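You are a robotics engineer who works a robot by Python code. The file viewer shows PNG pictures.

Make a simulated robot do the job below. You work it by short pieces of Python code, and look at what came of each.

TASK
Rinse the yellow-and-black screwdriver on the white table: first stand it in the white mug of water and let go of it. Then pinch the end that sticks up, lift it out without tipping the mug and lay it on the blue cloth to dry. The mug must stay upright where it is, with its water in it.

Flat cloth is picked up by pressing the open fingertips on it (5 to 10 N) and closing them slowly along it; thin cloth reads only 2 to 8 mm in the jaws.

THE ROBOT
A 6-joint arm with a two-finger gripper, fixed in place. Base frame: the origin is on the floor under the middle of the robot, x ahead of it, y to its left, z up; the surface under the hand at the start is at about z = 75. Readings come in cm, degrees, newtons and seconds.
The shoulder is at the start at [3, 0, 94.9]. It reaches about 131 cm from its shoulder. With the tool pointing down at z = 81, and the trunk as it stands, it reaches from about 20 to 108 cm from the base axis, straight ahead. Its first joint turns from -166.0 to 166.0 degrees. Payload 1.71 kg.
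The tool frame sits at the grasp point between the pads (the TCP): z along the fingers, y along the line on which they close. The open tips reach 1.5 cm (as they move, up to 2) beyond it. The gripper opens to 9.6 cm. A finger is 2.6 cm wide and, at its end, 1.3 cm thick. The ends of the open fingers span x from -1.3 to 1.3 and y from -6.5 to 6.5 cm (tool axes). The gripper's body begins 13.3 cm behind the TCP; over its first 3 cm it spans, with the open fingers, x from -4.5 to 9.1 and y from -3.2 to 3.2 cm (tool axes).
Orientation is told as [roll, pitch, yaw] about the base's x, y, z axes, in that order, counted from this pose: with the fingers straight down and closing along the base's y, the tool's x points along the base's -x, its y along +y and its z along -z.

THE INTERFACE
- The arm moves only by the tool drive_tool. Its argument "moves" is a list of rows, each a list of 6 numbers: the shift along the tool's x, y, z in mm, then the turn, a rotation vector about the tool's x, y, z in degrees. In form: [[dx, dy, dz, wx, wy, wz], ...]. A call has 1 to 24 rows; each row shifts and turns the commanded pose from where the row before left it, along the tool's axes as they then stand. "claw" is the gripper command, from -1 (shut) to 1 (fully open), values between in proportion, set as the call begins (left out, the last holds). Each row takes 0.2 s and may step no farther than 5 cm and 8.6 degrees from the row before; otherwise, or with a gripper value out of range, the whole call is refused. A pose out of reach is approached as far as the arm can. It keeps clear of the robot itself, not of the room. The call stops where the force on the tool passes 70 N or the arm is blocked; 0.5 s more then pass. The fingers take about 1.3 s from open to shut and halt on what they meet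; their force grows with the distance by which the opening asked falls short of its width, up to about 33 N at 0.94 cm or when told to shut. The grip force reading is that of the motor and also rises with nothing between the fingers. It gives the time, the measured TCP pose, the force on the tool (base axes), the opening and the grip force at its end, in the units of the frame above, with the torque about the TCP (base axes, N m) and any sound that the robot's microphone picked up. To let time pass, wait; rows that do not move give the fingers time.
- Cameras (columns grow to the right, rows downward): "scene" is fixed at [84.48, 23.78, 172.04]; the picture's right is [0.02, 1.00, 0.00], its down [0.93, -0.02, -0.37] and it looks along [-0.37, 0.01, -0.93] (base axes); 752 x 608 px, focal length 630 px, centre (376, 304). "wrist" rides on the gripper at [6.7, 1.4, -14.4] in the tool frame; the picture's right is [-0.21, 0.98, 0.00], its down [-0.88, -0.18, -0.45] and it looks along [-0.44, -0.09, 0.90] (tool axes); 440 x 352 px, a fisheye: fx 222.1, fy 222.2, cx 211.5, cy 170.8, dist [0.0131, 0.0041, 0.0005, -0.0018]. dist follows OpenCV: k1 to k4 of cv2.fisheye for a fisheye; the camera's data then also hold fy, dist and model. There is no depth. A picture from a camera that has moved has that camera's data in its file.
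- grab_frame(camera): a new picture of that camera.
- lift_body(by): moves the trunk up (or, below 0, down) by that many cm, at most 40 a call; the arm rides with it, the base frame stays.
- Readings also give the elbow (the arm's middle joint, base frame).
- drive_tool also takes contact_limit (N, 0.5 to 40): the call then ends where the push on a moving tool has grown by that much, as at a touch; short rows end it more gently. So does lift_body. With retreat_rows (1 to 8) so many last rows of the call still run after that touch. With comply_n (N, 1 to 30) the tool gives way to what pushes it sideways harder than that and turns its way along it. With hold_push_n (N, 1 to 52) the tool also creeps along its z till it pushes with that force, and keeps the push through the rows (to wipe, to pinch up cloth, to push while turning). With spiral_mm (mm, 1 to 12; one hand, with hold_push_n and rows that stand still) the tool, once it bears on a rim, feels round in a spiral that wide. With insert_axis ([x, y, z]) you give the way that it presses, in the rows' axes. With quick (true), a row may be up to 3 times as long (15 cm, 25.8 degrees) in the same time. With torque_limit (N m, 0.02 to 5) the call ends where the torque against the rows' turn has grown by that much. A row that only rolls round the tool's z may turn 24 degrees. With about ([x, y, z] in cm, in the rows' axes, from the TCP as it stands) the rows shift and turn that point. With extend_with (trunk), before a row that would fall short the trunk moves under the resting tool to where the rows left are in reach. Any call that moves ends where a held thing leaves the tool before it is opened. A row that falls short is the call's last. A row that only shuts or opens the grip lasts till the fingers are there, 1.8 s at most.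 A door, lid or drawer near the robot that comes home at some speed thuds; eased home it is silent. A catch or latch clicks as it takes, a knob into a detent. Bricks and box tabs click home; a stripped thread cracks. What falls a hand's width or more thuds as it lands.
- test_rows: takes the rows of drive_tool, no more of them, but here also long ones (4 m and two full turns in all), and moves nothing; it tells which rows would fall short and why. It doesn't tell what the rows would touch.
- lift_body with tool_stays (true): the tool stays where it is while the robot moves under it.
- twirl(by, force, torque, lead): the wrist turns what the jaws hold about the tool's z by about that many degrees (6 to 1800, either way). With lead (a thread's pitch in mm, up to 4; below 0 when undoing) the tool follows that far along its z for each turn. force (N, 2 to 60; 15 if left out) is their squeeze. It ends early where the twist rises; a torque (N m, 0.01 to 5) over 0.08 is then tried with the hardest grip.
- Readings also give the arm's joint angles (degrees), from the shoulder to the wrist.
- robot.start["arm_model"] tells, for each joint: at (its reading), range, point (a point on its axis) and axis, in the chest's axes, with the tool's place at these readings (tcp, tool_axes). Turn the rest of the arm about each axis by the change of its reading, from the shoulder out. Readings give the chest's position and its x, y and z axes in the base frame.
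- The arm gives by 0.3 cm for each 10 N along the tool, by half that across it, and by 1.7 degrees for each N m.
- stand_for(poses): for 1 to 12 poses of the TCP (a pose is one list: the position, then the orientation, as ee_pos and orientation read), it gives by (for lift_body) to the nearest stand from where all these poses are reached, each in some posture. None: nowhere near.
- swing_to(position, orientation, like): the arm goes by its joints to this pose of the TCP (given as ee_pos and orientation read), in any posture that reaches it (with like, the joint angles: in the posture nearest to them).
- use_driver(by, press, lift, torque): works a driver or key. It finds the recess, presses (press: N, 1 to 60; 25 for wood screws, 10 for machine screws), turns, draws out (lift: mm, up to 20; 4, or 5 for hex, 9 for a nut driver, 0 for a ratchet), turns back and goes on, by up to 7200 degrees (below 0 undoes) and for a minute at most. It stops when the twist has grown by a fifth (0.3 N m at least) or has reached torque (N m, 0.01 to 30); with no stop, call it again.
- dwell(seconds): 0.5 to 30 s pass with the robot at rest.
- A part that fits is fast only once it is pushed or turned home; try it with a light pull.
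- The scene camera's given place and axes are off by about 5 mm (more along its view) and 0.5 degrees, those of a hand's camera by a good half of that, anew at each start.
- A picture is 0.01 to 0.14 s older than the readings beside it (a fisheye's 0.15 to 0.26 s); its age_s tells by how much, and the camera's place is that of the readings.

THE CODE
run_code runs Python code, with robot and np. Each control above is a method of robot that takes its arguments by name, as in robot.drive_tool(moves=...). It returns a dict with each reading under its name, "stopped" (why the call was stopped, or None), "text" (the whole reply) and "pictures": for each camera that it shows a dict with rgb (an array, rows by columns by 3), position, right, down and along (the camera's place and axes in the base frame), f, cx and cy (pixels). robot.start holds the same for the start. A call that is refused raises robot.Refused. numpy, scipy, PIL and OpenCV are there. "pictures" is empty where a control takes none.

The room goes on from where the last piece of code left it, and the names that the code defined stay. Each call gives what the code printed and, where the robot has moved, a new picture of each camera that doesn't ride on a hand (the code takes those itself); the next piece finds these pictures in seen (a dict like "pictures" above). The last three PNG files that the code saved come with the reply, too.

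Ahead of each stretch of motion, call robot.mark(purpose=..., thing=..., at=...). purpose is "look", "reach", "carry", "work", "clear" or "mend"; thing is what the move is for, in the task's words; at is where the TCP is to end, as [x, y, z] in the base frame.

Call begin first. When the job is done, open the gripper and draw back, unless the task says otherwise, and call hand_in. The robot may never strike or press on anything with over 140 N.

Request:
begin()

```text
The code runs in /workdir/runs/start0.
clock: 0.0
ee_pos: [34.39, 44.61, 113.23]
orientation: [0.1, 0.1, 0.0]
ft_force: [-0.2, -0.1, 0.3]
ft_torque: [0.0, 0.01, 0.02]
gripper_width: 9.61
grip_force: 0.1
joint angles: [-56.8, -2.7, 0.0, 97.2, -0.6, 89.5, 56.8]
elbow: [1.78, -2.05, 144.53]
trunk travel left (down, up): [-11.6, 27.4]
chest position: [1.5, 0.06, 94.76]
chest axes: [[0.9999, -0.0002, -0.0155], [0.0002, 1.0, -0.0001], [0.0155, 0.0001, 0.9999]]
at 0 s; pictures: scene
```

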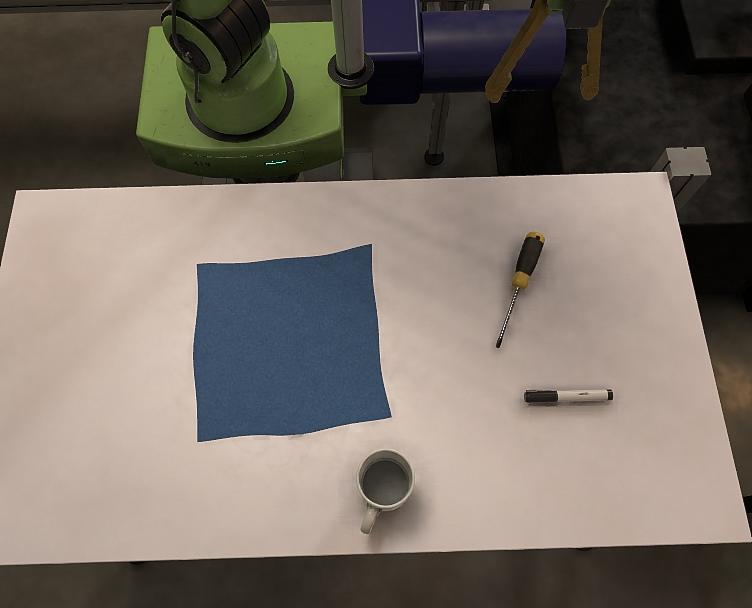

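```python
import cv2, json
from PIL import Image
print({k:v for k,v in robot.start.items() if k not in('pictures',)})
S=robot.grab_frame(camera='scene'); W=robot.grab_frame(camera='wrist')
sc=S['pictures']['scene']; w=W['pictures']['wrist']
for p in (sc,w): print({k:v for k,v in p.items() if k!='rgb'})
def crop(p,x0,y0,x1,y1,s,name,grid=0):
    im=Image.fromarray(p['rgb'][y0:y1,x0:x1]).resize(((x1-x0)*s,(y1-y0)*s),Image.BICUBIC); im.save(name)
crop(sc,470,220,570,360,8,'a.png')
crop(sc,340,435,440,545,8,'b.png')
crop(w,0,0,440,352,3,'c.png')
```

```text
{'stopped': None, 'text': 'clock: 0.0\nee_pos: [34.39, 44.61, 113.23]\norientation: [0.1, 0.1, 0.0]\nft_force: [-0.2, -0.1, 0.3]\nft_torque: [0.0, 0.01, 0.02]\ngripper_width: 9.61\ngrip_force: 0.1\njoint angles: [-56.8, -2.7, 0.0, 97.2, -0.6, 89.5, 56.8]\nelbow: [1.78, -2.05, 144.53]\ntrunk travel left (down, up): [-11.6, 27.4]\nchest position: [1.5, 0.06, 94.76]\nchest axes: [[0.9999, -0.0002, -0.0155], [0.0002, 1.0, -0.0001], [0.0155, 0.0001, 0.9999]]', 'clock': 0.0, 'ee_pos': [34.39, 44.61, 113.23], 'orientation': [0.1, 0.1, 0.0], 'ft_force': [-0.2, -0.1, 0.3], 'ft_torque': [0.0, 0.01, 0.02], 'gripper_width': 9.61, 'grip_force': 0.1, 'joint angles': [-56.8, -2.7, 0.0, 97.2, -0.6, 89.5, 56.8], 'elbow': [1.78, -2.05, 144.53], 'trunk travel left (down, up)': [-11.6, 27.4], 'chest position': [1.5, 0.06, 94.76], 'chest axes': [[0.9999, -0.0002, -0.0155], [0.0002, 1.0, -0.0001], [0.0155, 0.0001, 0.9999]], 'arm_model': {'at': [-56.8, -2.74, 0.0, 97.21, -0.65, 89.48, 56.8], 'range': [[-164.0, 164.0], [-52.0, 84.0], [0.0, 0.0], [28.0, 167.0], [-164.0, 164.0], [-115.0, 115.0], [-172.0, 172.0]], 'point': [[1.8, -0.01, -17.73], [1.52, -0.01, 0.06], [0.9, -0.61, 15.01], [-0.56, -2.01, 49.9], [24.56, 36.25, 44.51], [30.03, 44.61, 44.59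], [30.23, 44.62, 38.1]], 'axis': [[0.0155, 0.0001, -0.9999], [0.0, 0.0, 0.0], [0.0, 0.0, 0.0], [0.0, 0.0, 0.0], [0.5475, 0.8368, 0.0086], [-0.8365, 0.5475, -0.0243], [0.03, 0.0015, -0.9996]], 'slides': [False, False, False, False, False, False, False], 'tcp': [30.79, 44.65, 19.4], 'tool_axes': [[-0.9996, 0.0, -0.03], [-0.0001, 1.0, 0.0015], [0.03, 0.0015, -0.9996]]}}
{'position': array([ 84.48,  23.78, 172.04]), 'right': array([0.023 , 0.9997, 0.    ]), 'down': array([ 0.9303, -0.0214, -0.3663]), 'along': array([-0.3662,  0.0084, -0.9305]), 'f': 629.6, 'cx': 376.0, 'cy': 304.0, 'age_s': 0.025}
{'position': array([ 27.55,  46.1 , 127.73]), 'right': array([0.2054, 0.9786, 0.0013]), 'down': array([ 0.8776, -0.1848,  0.4423]), 'along': array([ 0.4331, -0.0898, -0.8969]), 'f': 222.1, 'cx': 211.5, 'cy': 170.8, 'fy': 222.2, 'dist': array([ 0.0131,  0.0041,  0.0005, -0.0018]), 'model': 'fisheye', 'age_s': 0.217}
at 0 s; pictures: a.png, b.png, c.png
```

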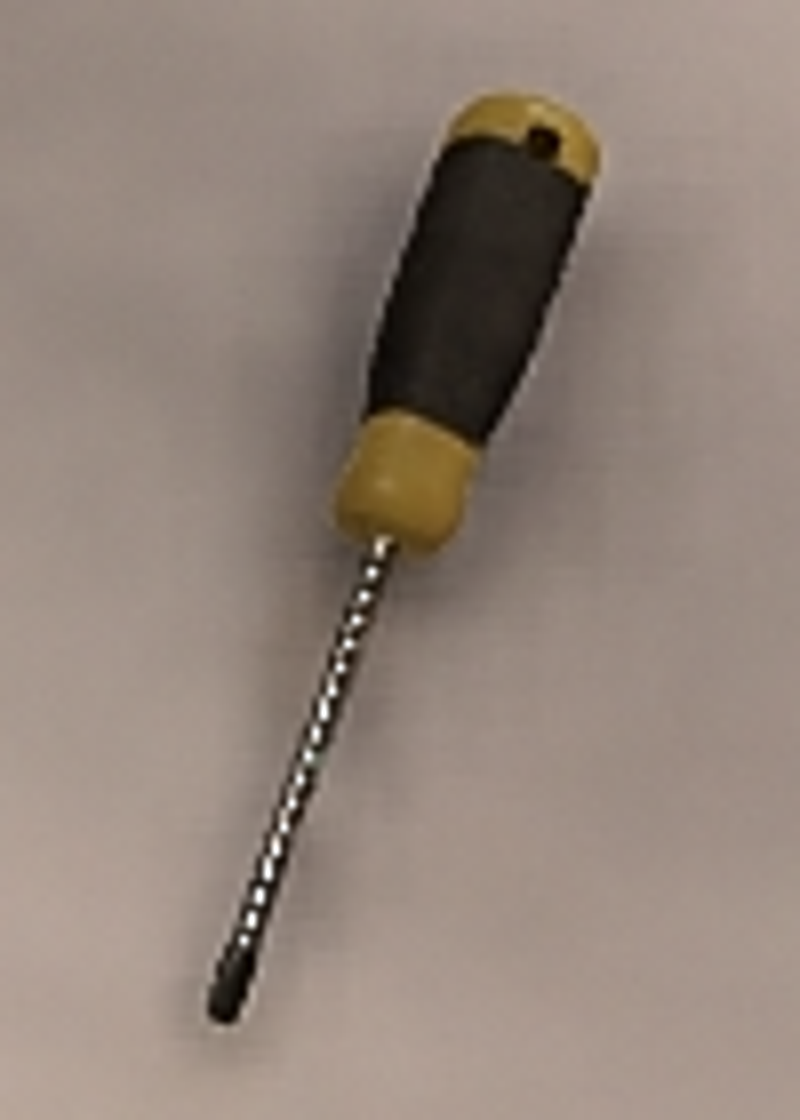

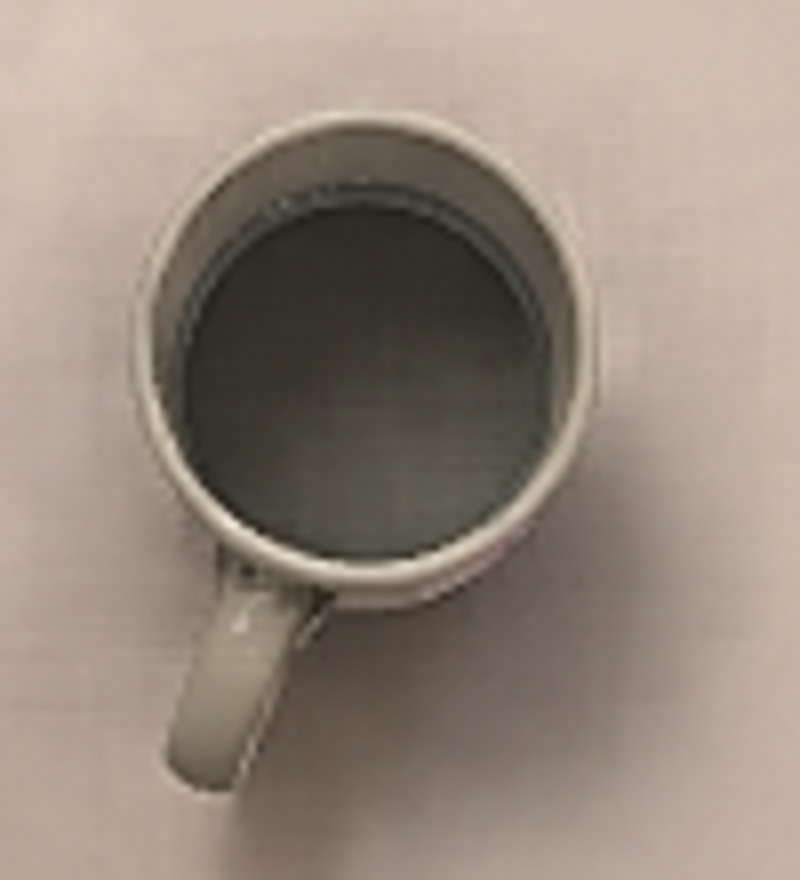

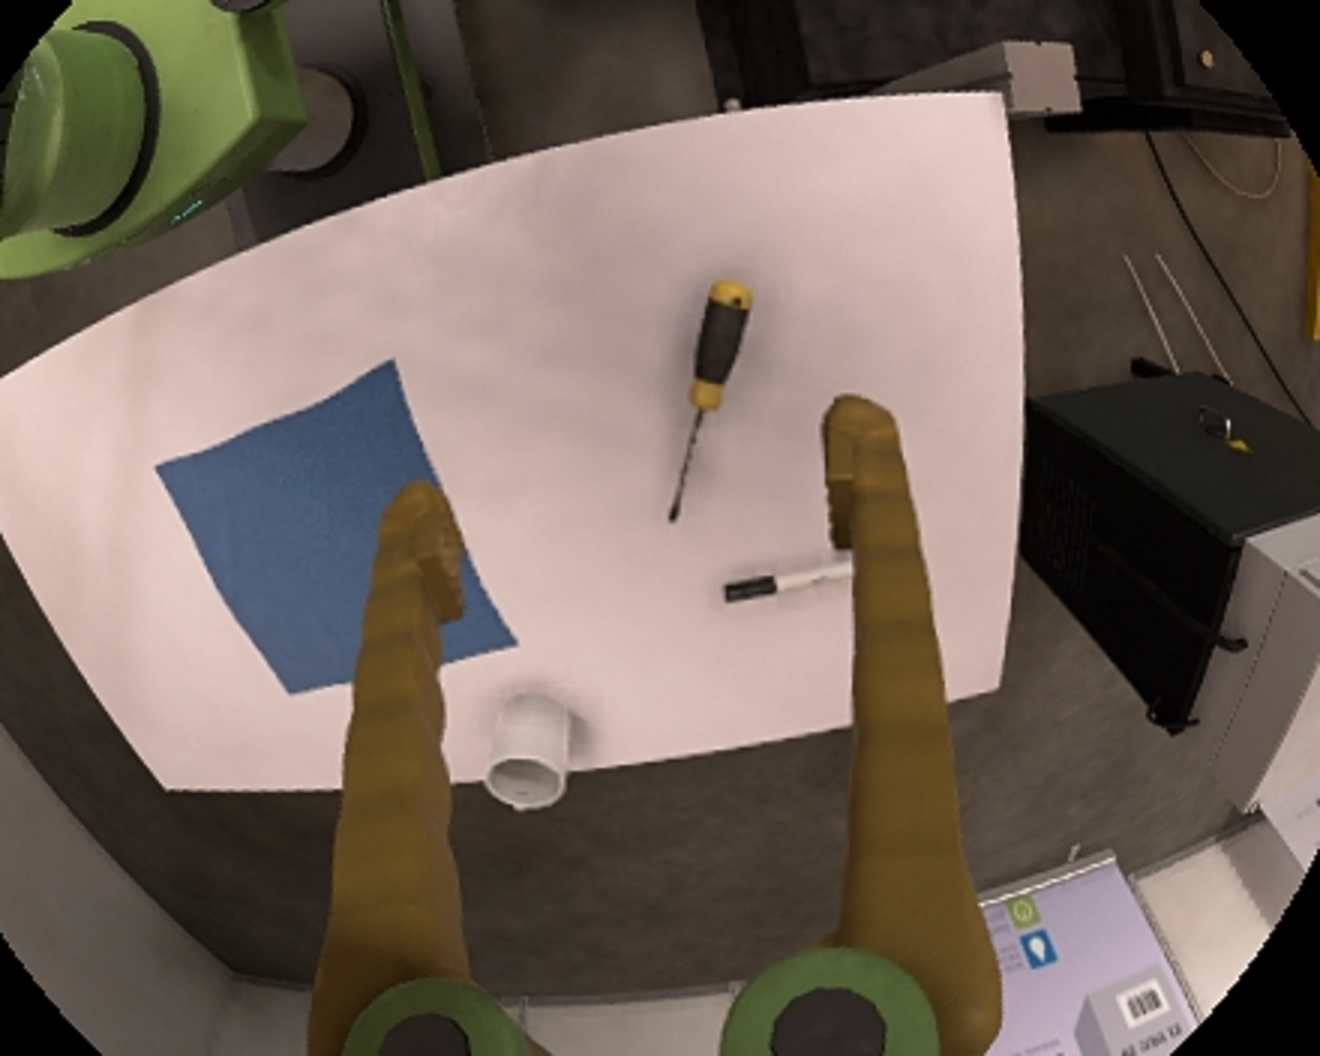

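```python
from scipy.spatial.transform import Rotation as Rot, Slerp
from scipy.optimize import least_squares
np.set_printoptions(precision=2,suppress=True)
def ray(p,u,v):
    if p.get('model')=='fisheye':
        K=np.array([[p['f'],0,p['cx']],[0,p['fy'],p['cy']],[0,0,1.]])
        x,y=cv2.fisheye.undistortPoints(np.array([[[u,v]]],float),K,np.array(p['dist'],float))[0,0]
    else: x,y=(u-p['cx'])/p['f'],(v-p['cy'])/p['f']
    d=x*p['right']+y*p['down']+p['along']; return np.array(p['position']),d/np.linalg.norm(d)
def onz(p,u,v,z):
    o,d=ray(p,u,v); return o+d*(z-o[2])/d[2]
def proj(p,X):
    X=np.atleast_2d(X)-p['position']; c=np.c_[X@p['right'],X@p['down'],X@p['along']]
    if p.get('model')=='fisheye':
        r=np.hypot(c[:,0],c[:,1]); th=np.arctan2(r,c[:,2]); k=p['dist']
        td=th*(1+k[0]*th**2+k[1]*th**4+k[2]*th**6+k[3]*th**8)
        return np.c_[p['cx']+p['f']*td*c[:,0]/r,p['cy']+p['fy']*td*c[:,1]/r]
    return np.c_[p['cx']+p['f']*c[:,0]/c[:,2],p['cy']+p['f']*c[:,1]/c[:,2]]
def tri(*rs):
    A=np.zeros((3,3));b=np.zeros(3)
    for o,d in rs:
        M=np.eye(3)-np.outer(d,d);A+=M;b+=M@o
    X=np.linalg.solve(A,b); return X,[round(float(np.linalg.norm(np.cross(X-o,d))),2) for o,d in rs]
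def uc(x,y,x0,y0,s): return x0+x/s-.5,y0+y/s-.5
pairs={'tip':(uc(222,1022,470,220,8),uc(672,522,0,0,3)),
'hole':(uc(542,143,470,220,8),uc(736,301,0,0,3)),
'neck':(uc(386,540,470,220,8),uc(703,410,0,0,3)),
'butt':(uc(535,95,470,220,8),uc(733,281,0,0,3)),
'cl1':((371.5,244),uc(394,359,0,0,3)),'cl2':((197,264),uc(156,466,0,0,3)),'cl3':((391.5,417.5),uc(518,644,0,0,3)),'cl4':((197.5,441.5),uc(290,693,0,0,3)),
'tabcorner':((667,172),uc(1001,93,0,0,3)),
'rim':(uc(367,350,340,435,8),uc(525,781,0,0,3)),
'cap':((524,397),uc(724,594,0,0,3))}
for k,(a,b) in pairs.items(): print(k,*tri(ray(sc,*a),ray(w,*b)),onz(sc,*a,75),onz(w,*b,75))
crop(w,150,220,205,280,16,'a.png')
crop(w,210,85,265,180,11,'b.png')
```

```text
tip [54.32 43.88 75.33] [0.08, 0.08] [54.23 44.03 75.  ] [54.46 43.79 75.  ]
hole [35.87 52.07 77.54] [0.03, 0.03] [34.56 52.8  75.  ] [36.3 52.4 75. ]
neck [44.33 48.14 76.32] [0.03, 0.03] [43.78 48.45 75.  ] [44.77 48.22 75.  ]
butt [34.41 52.21 76.94] [0.0, 0.0] [33.39 52.79 75.  ] [34.67 52.44 75.  ]
cl1 [34.86 23.99 74.61] [0.18, 0.18] [35.18 24.14 75.  ] [34.71 23.98 75.  ]
cl2 [37.84 -5.94 74.67] [0.35, 0.35] [38.29 -5.58 75.  ] [37.59 -5.99 75.  ]
cl3 [65.05 26.41 74.74] [0.24, 0.24] [65.21 26.62 75.  ] [64.78 26.28 75.  ]
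cl4 [67.92 -3.49 74.54] [0.33, 0.33] [68.2  -3.08 75.  ] [67.47 -3.41 75.  ]
tabcorner [21.6  78.07 74.58] [0.06, 0.06] [21.89 77.77 75.  ] [21.64 77.89 75.  ]
rim [75.18 25.12 84.02] [0.15, 0.15] [74.29 25.41 75.  ] [84.94 20.63 75.  ]
cap [62.6  47.27 75.64] [0.03, 0.03] [62.46 47.46 75.  ] [63.02 47.25 75.  ]
at 0 s; pictures: a.png, b.png
```

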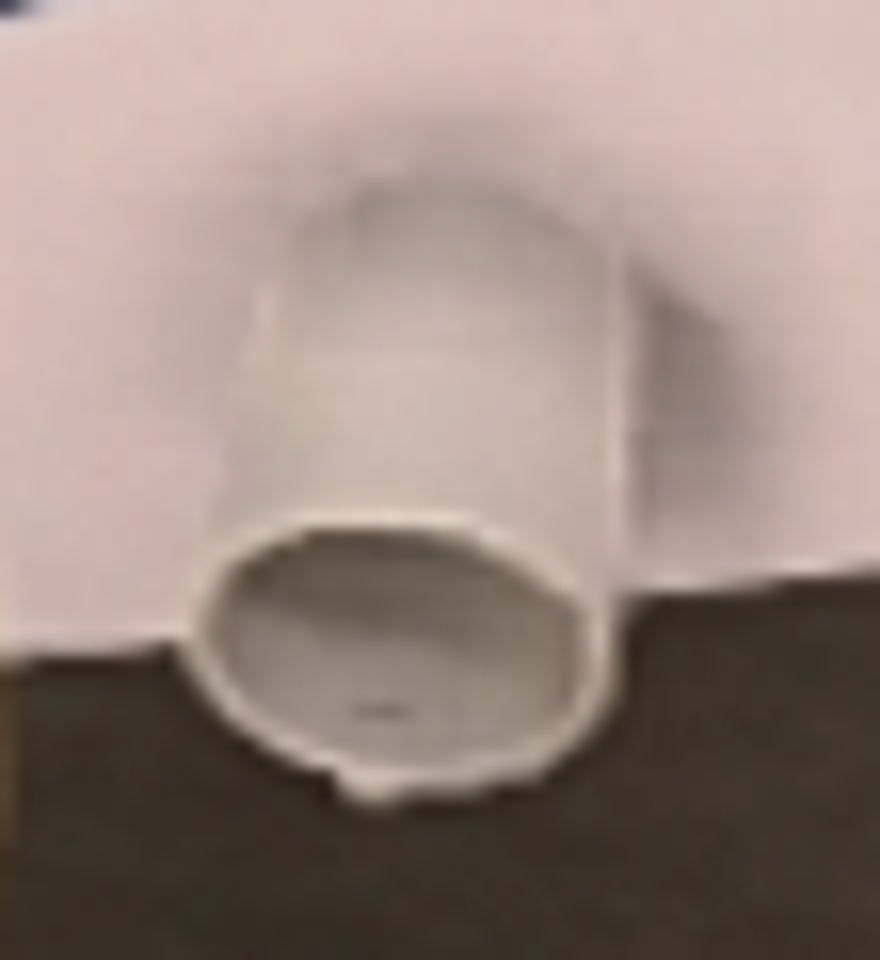

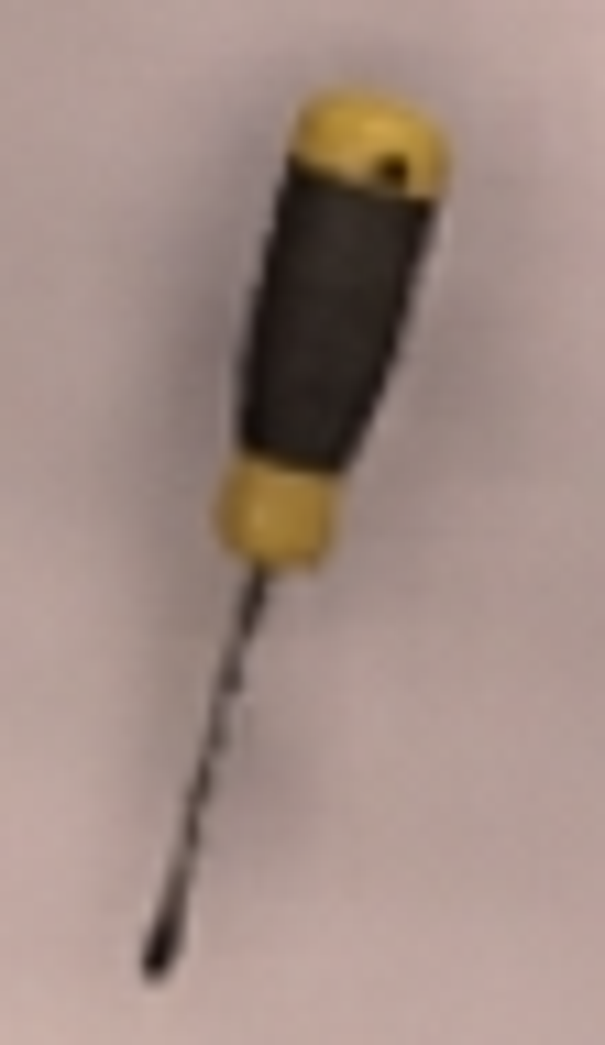

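```python
def avg(cam,n=8):
    ps=[robot.grab_frame(camera=cam)['pictures'][cam] for _ in range(n)]
    p=dict(ps[-1]); p['rgb']=np.mean([q['rgb'].astype(float) for q in ps],0).round().astype(np.uint8); return p
sc0=avg('scene'); w0=avg('wrist')
def view(p,box,s,name,pts=(),gam=1.0):
    x0,y0,x1,y1=box
    a=(255*(p['rgb'][y0:y1,x0:x1]/255.)**gam).astype(np.uint8)
    im=cv2.resize(a,None,fx=s,fy=s,interpolation=cv2.INTER_CUBIC)
    for X,col in pts:
        for u,v in proj(p,X):
            cv2.circle(im,(int(round((u+.5-x0)*s)),int(round((v+.5-y0)*s))),2,col,-1)
    Image.fromarray(im).save(name)
def circ(c,r,n=48):
    a=np.linspace(0,2*np.pi,n,endpoint=False); return np.array(c)+r*np.c_[np.cos(a),np.sin(a),0*a]
M=np.array([75.18,25.12,84.0])
pts=[(circ(M,3.9),(255,0,0)),(circ([*M[:2],74.7],3.8),(0,255,0))]
view(sc0,(340,435,440,545),8,'a.png',pts)
view(w0,(150,220,205,280),16,'b.png',pts)
view(sc0,(460,0,640,130),6,'c.png',[(np.array([[34.39,44.61,113.23],[34.39,44.61-4.8,113.23],[34.39,44.61+4.8,113.23],[34.39,44.61-5.8,111.73],[34.39,44.61+5.8,111.73]]),(255,0,0))],0.6)
print('post',tri(ray(sc0,687,161),ray(w0,*uc(1042,78,0,0,3))))
```

```text
post (array([20.51, 81.19, 76.42]), [0.16, 0.16])
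at 0 s; pictures: a.png, b.png, c.png
```

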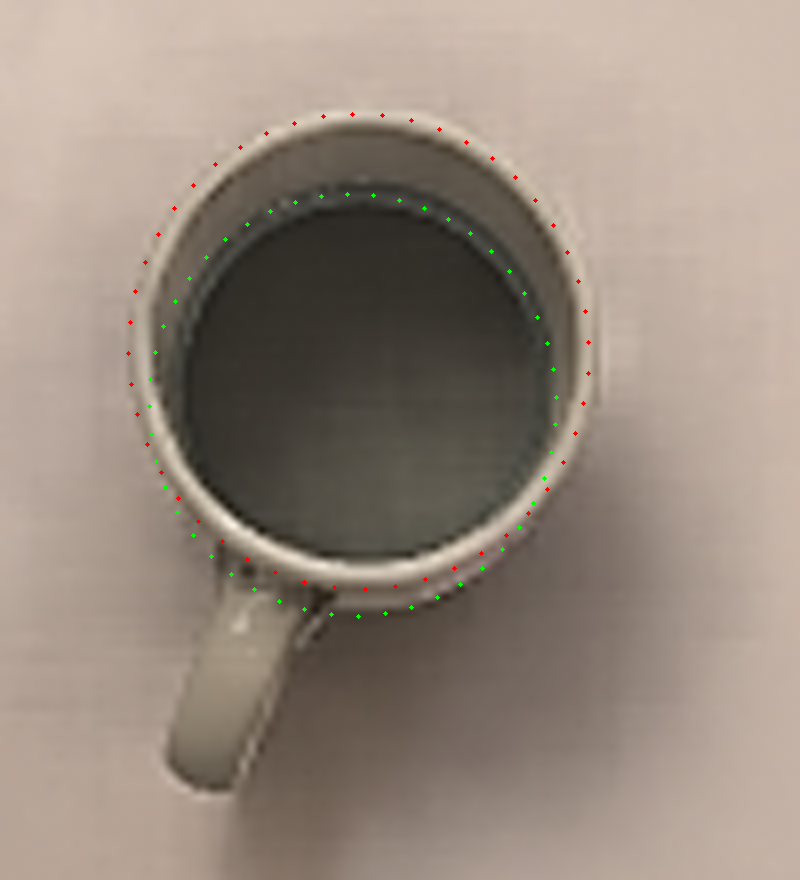

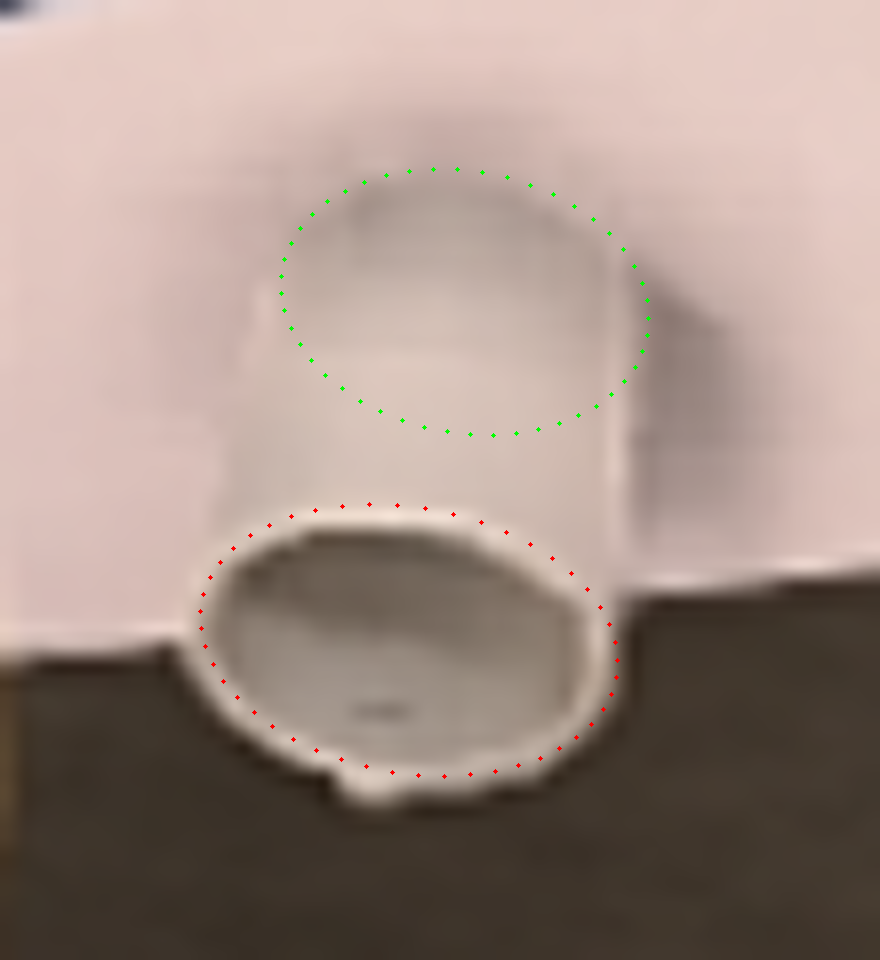

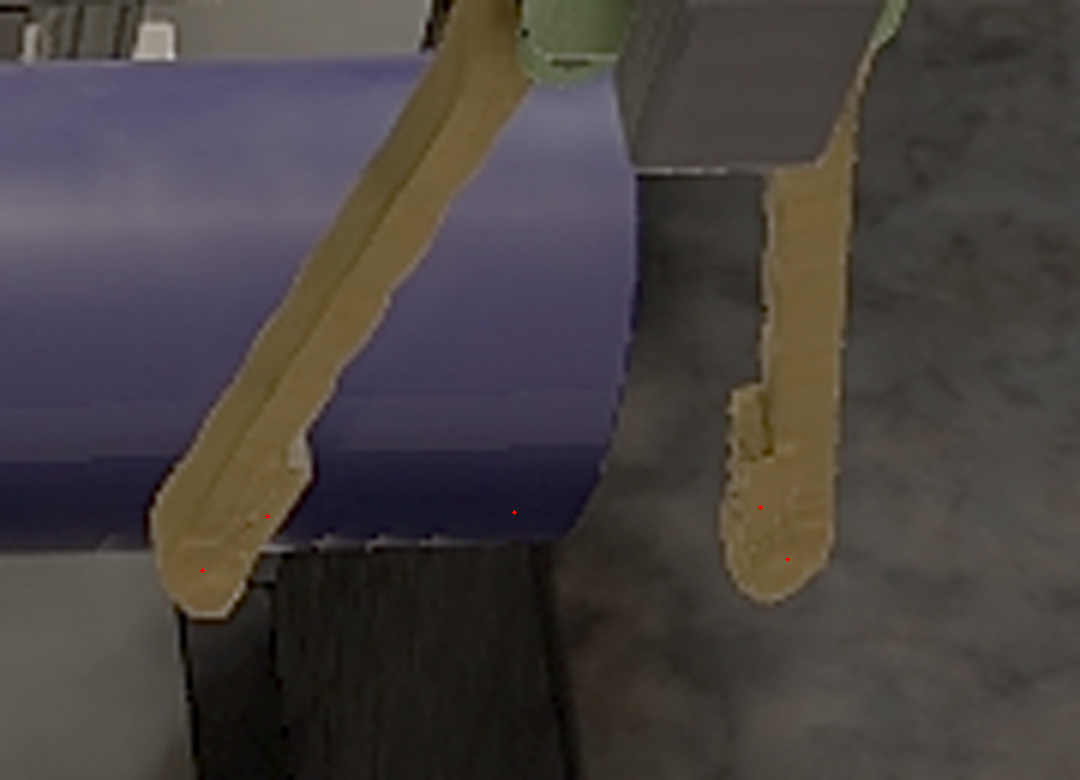

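```python
from scipy.ndimage import map_coordinates
def unit(v): v=np.array(v,float); return v/np.linalg.norm(v)
def rect(p,A,B,s=45,ext=1.5,hw=3):
    L=np.linalg.norm(B-A); a=unit(B-A); n=unit(np.cross(a,(A+B)/2-p['position']))
    ss=np.arange(-ext,L+ext,1/s); tt=np.arange(-hw,hw,1/s)
    G=A+ss[None,:,None]*a+tt[:,None,None]*n
    uv=proj(p,G.reshape(-1,3))
    im=np.stack([map_coordinates(p['rgb'][...,c].astype(float),[uv[:,1],uv[:,0]],order=3) for c in range(3)],-1).reshape(len(tt),len(ss),3).clip(0,255).astype(np.uint8).copy()
    for i in range(-1,int(L)+2):
        for j in range(-2,3): cv2.circle(im,(int((i+ext)*s),int((j+hw)*s)),2 if i%5 else 3,(255,0,0) if i%5 else (0,255,255),-1)
    return im
B0=np.array([34.3,52.25,76.5]); T0=np.array([54.3,43.88,75.6])
Image.fromarray(np.vstack([rect(sc0,B0,T0),rect(w0,B0,T0)])).save('a.png')
R0=np.diag([-1.,1,-1])
def Rof(o): return Rot.from_euler('xyz',o,degrees=True).as_matrix()@R0
def oof(R): return Rot.from_matrix(R@R0).as_euler('xyz',degrees=True)
def rows_of(poses,p,R):
    out=[]
    for q,Q in poses:
        out.append([*(R.T@(np.array(q)-p)*10),*Rot.from_matrix(R.T@Q).as_rotvec(degrees=True)]); p,R=np.array(q,float),Q
    return [[float(x) for x in r] for r in out]
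st=robot.start
P,Rc=np.array(st['ee_pos']),Rof(st['orientation'])
yaw=-22.7
test=[([35.5,51.7,84],Rof([0,-35,yaw])),([38.5,50.5,77.3],Rof([0,-35,yaw])),([42,48,90],Rof([0,-30,yaw])),([68,28,101],Rof([0,30,yaw])),([70,27,91],Rof([0,30,yaw])),([69,28,90],Rof([0,21,yaw])),([67,28,102],Rof([0,28,yaw])),([46,12,78],Rof([0,-35,yaw]))]
print(robot.test_rows(moves=rows_of(test,P,Rc))['text'])
```

```text
would fall short: row 1, 2, 3, 4, 5, 6, 7, 8 (row 1: the arm would meet the robot's body; short by 15.9 cm and 22.0 degrees; another posture of the arm reaches the last pose; with extend_with the robot looks for a place from which the rows are in reach)
at 0 s; pictures: scene, a.png
```

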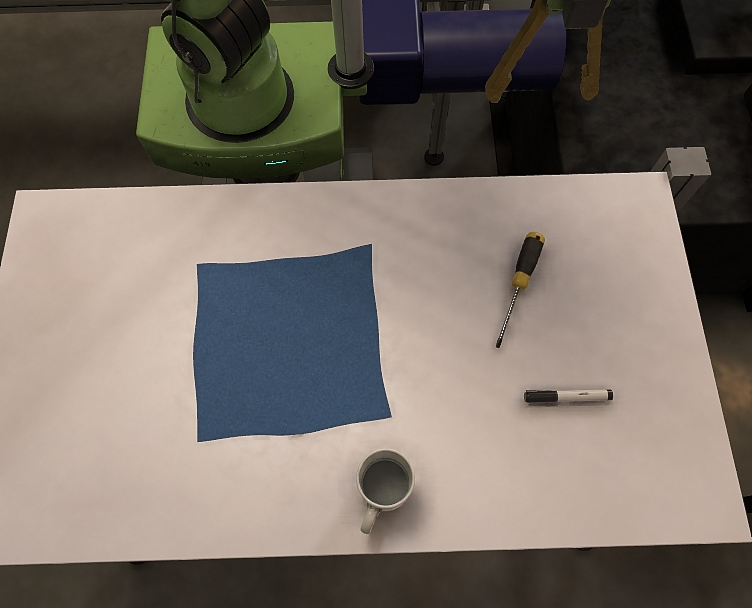

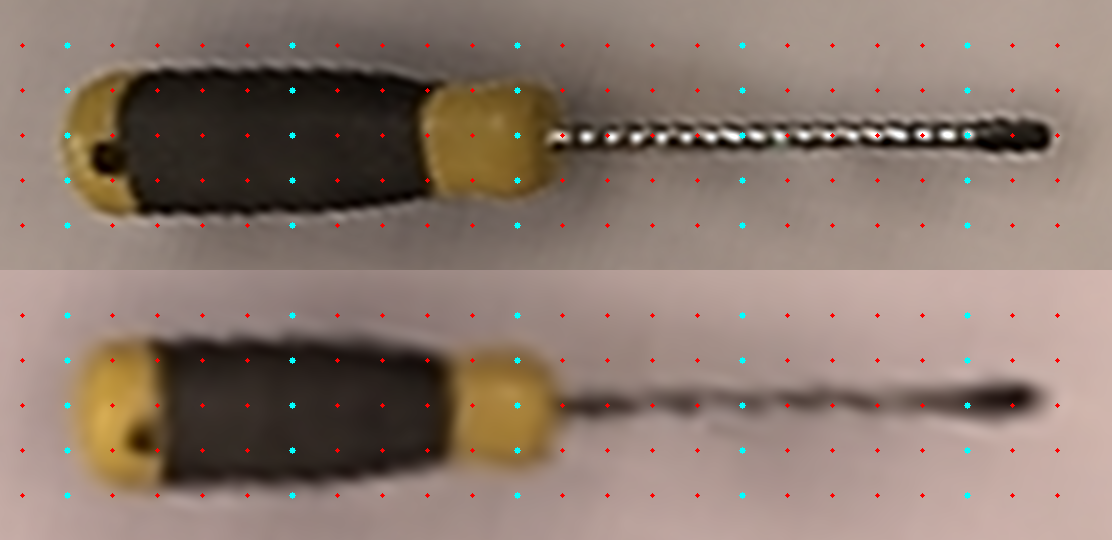

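```python
view(sc0,(120,0,640,200),3,'a.png',gam=0.6)
for t in (-30,-25,-20,-15,-10,0,10,20,35):
    for yw in (yaw,):
        test=[([38.5,50.5,84],Rof([0,t,yw])),([38.5,50.5,77.2],Rof([0,t,yw]))]
        print(t,yw,robot.test_rows(moves=rows_of(test,P,Rc))['text'])
        print('   ',robot.stand_for(poses=[[38.5,50.5,77.2,0,t,yw]])['text'])
```

```text
-30 -22.7 would fall short: row 1, 2 (row 1: the arm would meet the robot's body; short by 14.4 cm and 18.0 degrees; another posture of the arm reaches the last pose; with extend_with the robot looks for a place from which the rows are in reach)
    by: 0.0
-25 -22.7 would fall short: row 1, 2 (row 1: the arm would meet the robot's body; short by 14.5 cm and 16.0 degrees; another posture of the arm reaches the last pose; with extend_with the robot looks for a place from which the rows are in reach)
    by: 0.0
-20 -22.7 would fall short: row 1, 2 (row 1: the arm would meet the robot's body; short by 14.8 cm and 15.0 degrees; another posture of the arm reaches the last pose; with extend_with the robot looks for a place from which the rows are in reach)
    by: 0.0
-15 -22.7 would fall short: row 1, 2 (row 1: the arm would meet the robot's body; short by 15.1 cm and 14.0 degrees; another posture of the arm reaches the last pose; with extend_with the robot looks for a place from which the rows are in reach)
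    by: 0.0
-10 -22.7 would fall short: row 1, 2 (row 1: the arm would meet the robot's body; short by 15.6 cm and 13.0 degrees; another posture of the arm reaches the last pose; with extend_with the robot looks for a place from which the rows are in reach)
    by: 0.0
0 -22.7 would fall short: row 1, 2 (row 1: the arm would meet the robot's body; short by 16.5 cm and 13.0 degrees; another posture of the arm reaches the last pose; with extend_with the robot looks for a place from which the rows are in reach)
    by: 0.0
10 -22.7 would fall short: row 1, 2 (row 1: the arm would meet the robot's body; short by 17.6 cm and 14.0 degrees; another posture of the arm reaches the last pose; with extend_with the robot looks for a place from which the rows are in reach)
    by: 0.0
20 -22.7 would fall short: row 1, 2 (row 1: the arm would meet the robot's body; short by 18.8 cm and 19.0 degrees; another posture of the arm reaches the last pose; with extend_with the robot looks for a place from which the rows are in reach)
    by: 0.0
35 -22.7 would fall short: row 1, 2 (row 1: the arm would meet the robot's body; short by 20.3 cm and 28.0 degrees; another posture of the arm reaches the last pose; with extend_with the robot looks for a place from which the rows are in reach)
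    by: 0.0
at 0 s; pictures: scene, a.png
```

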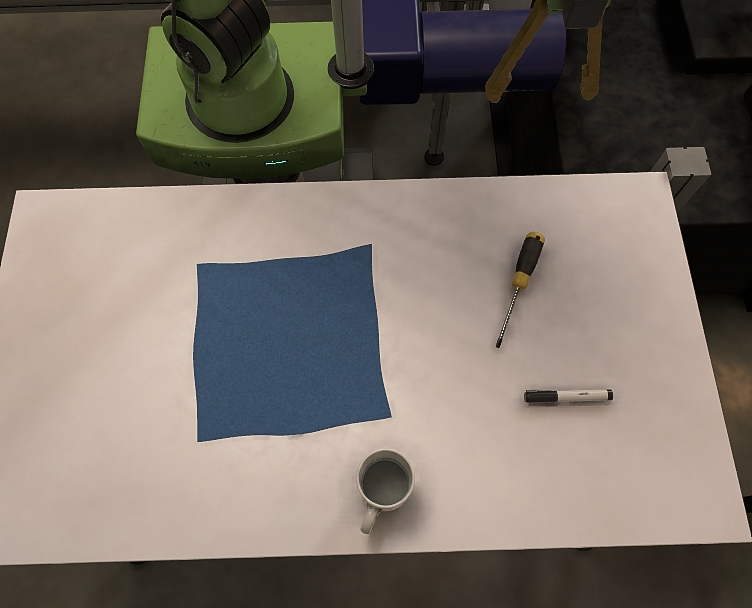

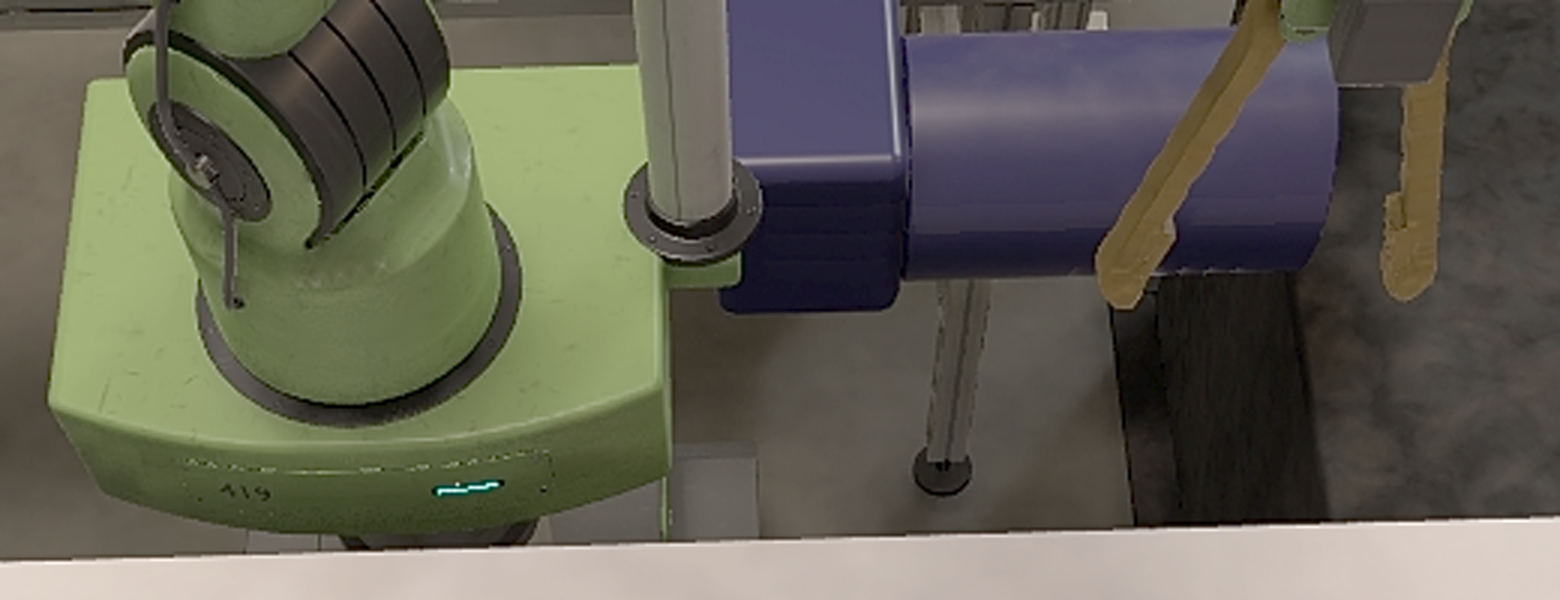

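```python
am=st['arm_model']
CP=np.array(st['chest position']); CA=np.array(st['chest axes']).T
pts_=np.array(am['point']); ax_=np.array(am['axis'],float); at_=np.array(am['at'])
h=unit(np.cross(-ax_[0],ax_[4])); ax_[1]=h; ax_[3]=h
def fk(q,cp=None,full=False):
    cp=CP if cp is None else cp
    R=np.eye(3); t=np.zeros(3); J=[]
    for i in range(7):
        J.append(cp+CA@(R@pts_[i]+t))
        if i==2: continue
        Ri=Rot.from_rotvec(unit(ax_[i])*np.radians(q[i]-at_[i])).as_matrix()
        t=t+R@(pts_[i]-Ri@pts_[i]); R=R@Ri
    p=cp+CA@(R@np.array(am['tcp'])+t); Q=CA@R@np.array(am['tool_axes']).T
    return (p,Q,np.array(J)) if full else (p,Q)
def ik(p,Q,q0,cp=None):
    def f(q):
        a,A=fk(q,cp); return np.r_[a-p,20*Rot.from_matrix(A.T@Q).as_rotvec(),q[2]]
    r=least_squares(f,np.array(q0,float)); return r.x
print(fk(at_,full=True))
def tst(poses):
    q=at_
    for p,o in poses: q=ik(np.array(p,float),Rof(o),q)
    print(poses[-1],q,robot.test_rows(moves=rows_of([(p,Rof(o)) for p,o in poses],P,Rc))['text'][:130])
for d in ([0,0,-5],[0,0,-10],[0,0,-15],[0,0,-30],[3,4,0],[6,8,0],[12,16,0],[10,0,0],[20,0,0],[0,-20,0],[20,-40,0],[20,-40,-30],[10,-10,-30],[0,0,10]):
    tst([(list(np.round(P+d,1).tolist()),[0,0,0])])
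```

```text
(array([ 32.6 ,  44.71, 113.68]), array([[-1.  ,  0.  ,  0.01],
       [ 0.  ,  1.  ,  0.  ],
       [-0.01,  0.  , -1.  ]]), array([[  3.03,   0.05,  77.  ],
       [  3.02,   0.05,  94.8 ],
       [  2.63,  -0.55, 109.75],
       [  1.71,  -1.94, 144.66],
       [ 26.75,  36.31, 138.88],
       [ 32.23,  44.67, 138.88],
       [ 32.33,  44.68, 132.38]]))
([34.4, 44.6, 108.2], [0, 0, 0]) [-54.85  -0.43  -0.   100.62   0.    84.28  54.84] every row is in reach
([34.4, 44.6, 103.2], [0, 0, 0]) [-54.85   1.03  -0.   104.43   0.    79.    54.84] every row is in reach
([34.4, 44.6, 98.2], [0, 0, 0]) [-54.85   3.05  -0.   107.78   0.    73.64  54.84] every row is in reach
([34.4, 44.6, 83.2], [0, 0, 0]) [-54.85  12.56   0.   114.81  -0.    57.1   54.84] would fall short: row 1 (row 1: the arm would meet the robot's body; short by 11.2 cm and 0.0 degrees; the last pose is in reach w
([37.4, 48.6, 113.2], [0, 0, 0]) [-54.71   4.38  -0.    90.49   0.    89.61  54.7 ] every row is in reach
([40.4, 52.6, 113.2], [0, 0, 0]) [-54.59  10.09  -0.    84.13   0.    90.25  54.57] would fall short: row 1 (row 1: the arm would meet the robot's body; short by 2.9 cm and 0.0 degrees; the last pose is in reach wi
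([46.4, 60.6, 113.2], [0, 0, 0]) [-54.39  21.79   0.    69.56   0.    93.12  54.38] would fall short: row 1 (row 1: the arm would meet the robot's body; short by 12.9 cm and 0.0 degrees; another posture of the arm 
([44.4, 44.6, 113.2], [0, 0, 0]) [-47.12   5.88   0.    88.87   0.    89.73  47.11] every row is in reach
([54.4, 44.6, 113.2], [0, 0, 0]) [-40.94  14.13  -0.    79.33   0.    91.01  40.93] would fall short: row 1 (row 1: the arm would meet the robot's body; short by 9.8 cm and 0.0 degrees; the last pose is in reach wi
([34.4, 24.6, 113.2], [0, 0, 0]) [-38.05 -18.76  -0.   111.05   0.    92.18  38.04] every row is in reach
([54.4, 4.6, 113.2], [0, 0, 0]) [-5.07 -4.71  0.   99.55  0.   89.63  5.06] every row is in reach
([54.4, 4.6, 83.2], [0, 0, 0]) [ -5.07   9.62   0.   118.4   -0.    56.45   5.06] every row is in reach
([44.4, 34.6, 83.2], [0, 0, 0]) [-39.87  11.97   0.   115.54  -0.    56.96  39.86] would fall short: row 1 (row 1: the arm would meet the robot's body; short by 12.2 cm and 0.0 degrees; another posture of the arm 
([34.4, 44.6, 123.2], [0, 0, 0]) [-54.85  -1.61  -0.    86.36   0.    99.72  54.84] would fall short: row 1 (row 1: the arm would meet the robot's body; short by 7.7 cm and 0.0 degrees; the last pose is in reach wi
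at 0 s; pictures: scene
```

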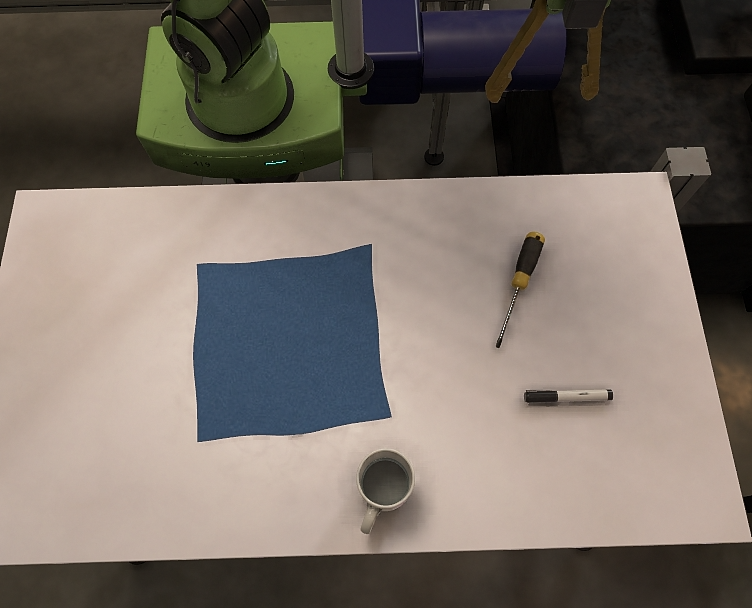

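```python
def tst(poses):
    q=at_
    for p,o in poses: q=ik(np.array(p,float),Rof(o),q)
    r=robot.test_rows(moves=rows_of([(p,Rof(o)) for p,o in poses],P,Rc))
    print(poses[-1],q,r['text']); return r
for d in ([0,0,-30],[0,0,-36],[6,8,0],[20,0,0],[0,0,10],[10,-10,-30]):
    r=tst([(list(np.round(P+d,1).tolist()),[0,0,0])])
print(r)
mid=([45,10,105],[0,0,0])
for ang in (0,10,20,25,30,35,40,50,55):
    for rad in (60,75):
        a=np.radians(ang); tst([mid,([3+rad,0,80],[0,0,0]),([round(float(3+rad*np.cos(a)),1),round(float(rad*np.sin(a)),1),80],[0,0,0])])
```

```text
([34.4, 44.6, 83.2], [0, 0, 0]) [-54.85  12.56   0.   114.81  -0.    57.1   54.84] would fall short: row 1 (row 1: the arm would meet the robot's body; short by 11.2 cm and 0.0 degrees; the last pose is in reach with the trunk moved by 5.0 cm; with extend_with the robot looks for a place from which the rows are in reach)
([34.4, 44.6, 77.2], [0, 0, 0]) [-54.85  17.75   0.   116.28  -0.    50.45  54.84] would fall short: row 1 (row 1: the arm would meet the robot's body; short by 17.1 cm and 0.0 degrees; another posture of the arm reaches the last pose; with extend_with the robot looks for a place from which the rows are in reach)
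([40.4, 52.6, 113.2], [0, 0, 0]) [-54.59  10.09  -0.    84.13   0.    90.25  54.57] would fall short: row 1 (row 1: the arm would meet the robot's body; short by 2.9 cm and 0.0 degrees; the last pose is in reach with the trunk moved by 20.0 cm; with extend_with the robot looks for a place from which the rows are in reach)
([54.4, 44.6, 113.2], [0, 0, 0]) [-40.94  14.13  -0.    79.33   0.    91.01  40.93] would fall short: row 1 (row 1: the arm would meet the robot's body; short by 9.8 cm and 0.0 degrees; the last pose is in reach with the trunk moved by 10.0 cm; with extend_with the robot looks for a place from which the rows are in reach)
([34.4, 44.6, 123.2], [0, 0, 0]) [-54.85  -1.61  -0.    86.36   0.    99.72  54.84] would fall short: row 1 (row 1: the arm would meet the robot's body; short by 7.7 cm and 0.0 degrees; the last pose is in reach with the trunk moved by 10.0 cm; with extend_with the robot looks for a place from which the rows are in reach)
([44.4, 34.6, 83.2], [0, 0, 0]) [-39.87  11.97   0.   115.54  -0.    56.96  39.86] would fall short: row 1 (row 1: the arm would meet the robot's body; short by 12.2 cm and 0.0 degrees; another posture of the arm reaches the last pose; with extend_with the robot looks for a place from which the rows are in reach)
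{'stopped': None, 'text': "would fall short: row 1 (row 1: the arm would meet the robot's body; short by 12.2 cm and 0.0 degrees; another posture of the arm reaches the last pose; with extend_with the robot looks for a place from which the rows are in reach)", 'would fall short': "row 1 (row 1: the arm would meet the robot's body; short by 12.2 cm and 0.0 degrees; another posture of the arm reaches the last pose; with extend_with the robot looks for a place from which the rows are in reach)", 'pictures': {}}
([63.0, 0.0, 80], [0, 0, 0]) [  0.04  20.39   0.   108.67  -0.    55.42  -0.05] every row is in reach
([78.0, 0.0, 80], [0, 0, 0]) [ 0.03 34.37  0.   87.52  0.   62.58 -0.04] every row is in reach
([62.1, 10.4, 80], [0, 0, 0]) [ -9.94  20.39   0.   108.67  -0.    55.42   9.93] every row is in reach
([76.9, 13.0, 80], [0, 0, 0]) [-9.95 34.4  -0.   87.48  0.   62.59  9.94] every row is in reach
([59.4, 20.5, 80], [0, 0, 0]) [-19.95  20.38   0.   108.68  -0.    55.41  19.93] every row is in reach
([73.5, 25.7, 80], [0, 0, 0]) [-20.01  34.4   -0.    87.49   0.    62.59  20.  ] every row is in reach
([57.4, 25.4, 80], [0, 0, 0]) [-25.    20.4    0.   108.65  -0.    55.42  24.99] every row is in reach
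([71.0, 31.7, 80], [0, 0, 0]) [-24.98  34.38   0.    87.51   0.    62.58  24.96] every row is in reach
([55.0, 30.0, 80], [0, 0, 0]) [-29.96  20.4   -0.   108.65  -0.    55.42  29.95] every row is in reach
([68.0, 37.5, 80], [0, 0, 0]) [-29.97  34.39   0.    87.49   0.    62.59  29.95] every row is in reach
([52.1, 34.4, 80], [0, 0, 0]) [-35.    20.32   0.   108.77  -0.    55.39  34.99] every row is in reach
([64.4, 43.0, 80], [0, 0, 0]) [-34.99  34.31  -0.    87.62  -0.    62.54  34.98] every row is in reach
([49.0, 38.6, 80], [0, 0, 0]) [-39.99  20.41   0.   108.64  -0.    55.42  39.98] every row is in reach
([60.5, 48.2, 80], [0, 0, 0]) [-39.96  34.38  -0.    87.52  -0.    62.58  39.95] every row is in reach
([41.6, 46.0, 80], [0, 0, 0]) [-49.99  20.41   0.   108.64  -0.    55.42  49.98] every row is in reach
([51.2, 57.5, 80], [0, 0, 0]) [-50.03  34.38   0.    87.52  -0.    62.58  50.01] every row is in reach
([37.4, 49.1, 80], [0, 0, 0]) [-54.98  20.31  -0.   108.77  -0.    55.39  54.97] every row is in reach
([46.0, 61.4, 80], [0, 0, 0]) [-55.    34.31   0.    87.63  -0.    62.54  54.99] every row is in reach
at 0 s; pictures: scene
```

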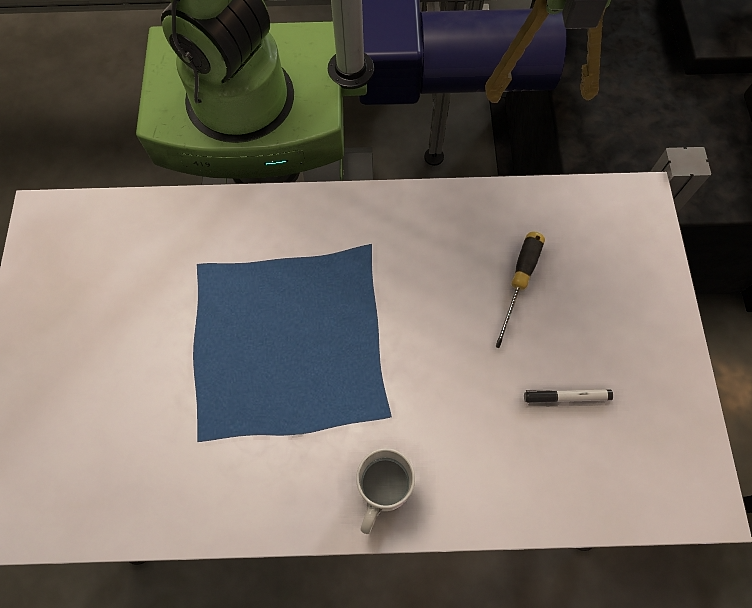

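```python
import re
am['tcp']=list(CA.T@(P-CP)); am['tool_axes']=(CA.T@Rc).T.tolist()
def pol(rad,ang,z): a=np.radians(ang); return np.array([3+rad*np.cos(a),rad*np.sin(a),z])
angs=list(range(0,75,5))
for rad in (50,56,62,70):
  for z in (110,105,100,95,90,85,80):
    poses=[(pol(52,0,110),Rof([0,0,0]))]+[(pol(rad,a,z),Rof([0,0,0])) for a in angs]
    t=robot.test_rows(moves=rows_of(poses,P,Rc))['text']
    m=re.search(r'row (\d+)',t)
    a=angs[int(m.group(1))-2] if m else None
    print(rad,z,'first blocked angle',a,ik(pol(rad,a or 70,z),Rof([0,0,0]),at_), t[:0])
```

```text
50 110 first blocked angle 70 [-72.46  -6.9    0.   104.39  -0.89  86.72  72.51] 
50 105 first blocked angle None [-72.46  -5.69   0.   108.52  -0.9   81.37  72.59] 
50 100 first blocked angle None [-72.46  -3.87   0.   112.2   -0.92  75.88  72.68] 
50 95 first blocked angle None [-72.46  -1.43   0.   115.41  -0.95  70.23  72.78] 
50 90 first blocked angle None [-72.46   1.66   0.   118.13  -0.99  64.42  72.88] 
50 85 first blocked angle 40 [-41.76   4.35  -0.   121.48  -0.75  57.96  42.15] 
50 80 first blocked angle 45 [-46.92   8.96  -0.   122.96  -0.88  51.94  47.45] 
56 110 first blocked angle 65 [-67.13  -0.15  -0.    98.02  -0.87  86.26  67.18] 
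56 105 first blocked angle 65 [-67.13   1.06  -0.   102.03  -0.88  81.04  67.26] 
56 100 first blocked angle 65 [-67.13   2.82  -0.   105.57  -0.89  75.74  67.34] 
56 95 first blocked angle 40 [-41.56   4.26   0.   109.59  -0.67  69.95  41.79] 
56 90 first blocked angle 40 [-41.56   7.18   0.   112.17  -0.7   64.44  41.86] 
56 85 first blocked angle 45 [-46.71  10.81   0.   114.07  -0.81  58.97  47.12] 
56 80 first blocked angle None [-72.2   15.66   0.   114.53  -1.1   54.02  72.84] 
62 110 first blocked angle 40 [-41.41   5.78   0.    91.82  -0.63  86.18  41.44] 
62 105 first blocked angle 40 [-41.41   6.94  -0.    95.77  -0.64  81.08  41.5 ] 
62 100 first blocked angle 40 [-41.41   8.62  -0.    99.23  -0.65  75.95  41.56] 
62 95 first blocked angle 40 [-41.41  10.8    0.   102.2   -0.67  70.79  41.62] 
62 90 first blocked angle 60 [-61.85  14.15  -0.   103.87  -0.91  66.03  62.21] 
62 85 first blocked angle None [-71.98  17.68  -0.   105.36  -1.02  61.17  72.47] 
62 80 first blocked angle None [-71.98  21.3   -0.   106.79  -1.07  56.12  72.58] 
70 110 first blocked angle 55 [-56.56  15.39  -0.    80.62  -0.79  87.96  56.58] 
70 105 first blocked angle 65 [-66.7   16.78   0.    84.08  -0.87  83.26  66.8 ] 
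70 100 first blocked angle None [-71.76  18.45  -0.    87.24  -0.91  78.51  71.93] 
70 95 first blocked angle None [-71.76  20.37  -0.    90.15  -0.93  73.69  72.01] 
70 90 first blocked angle None [-71.76  22.74   0.    92.54  -0.95  68.93  72.09] 
70 85 first blocked angle None [-71.76  25.54   0.    94.43  -0.99  64.24  72.18] 
70 80 first blocked angle None [-71.76  28.74   0.    95.8   -1.03  59.66  72.27]
at 0 s; pictures: scene
```

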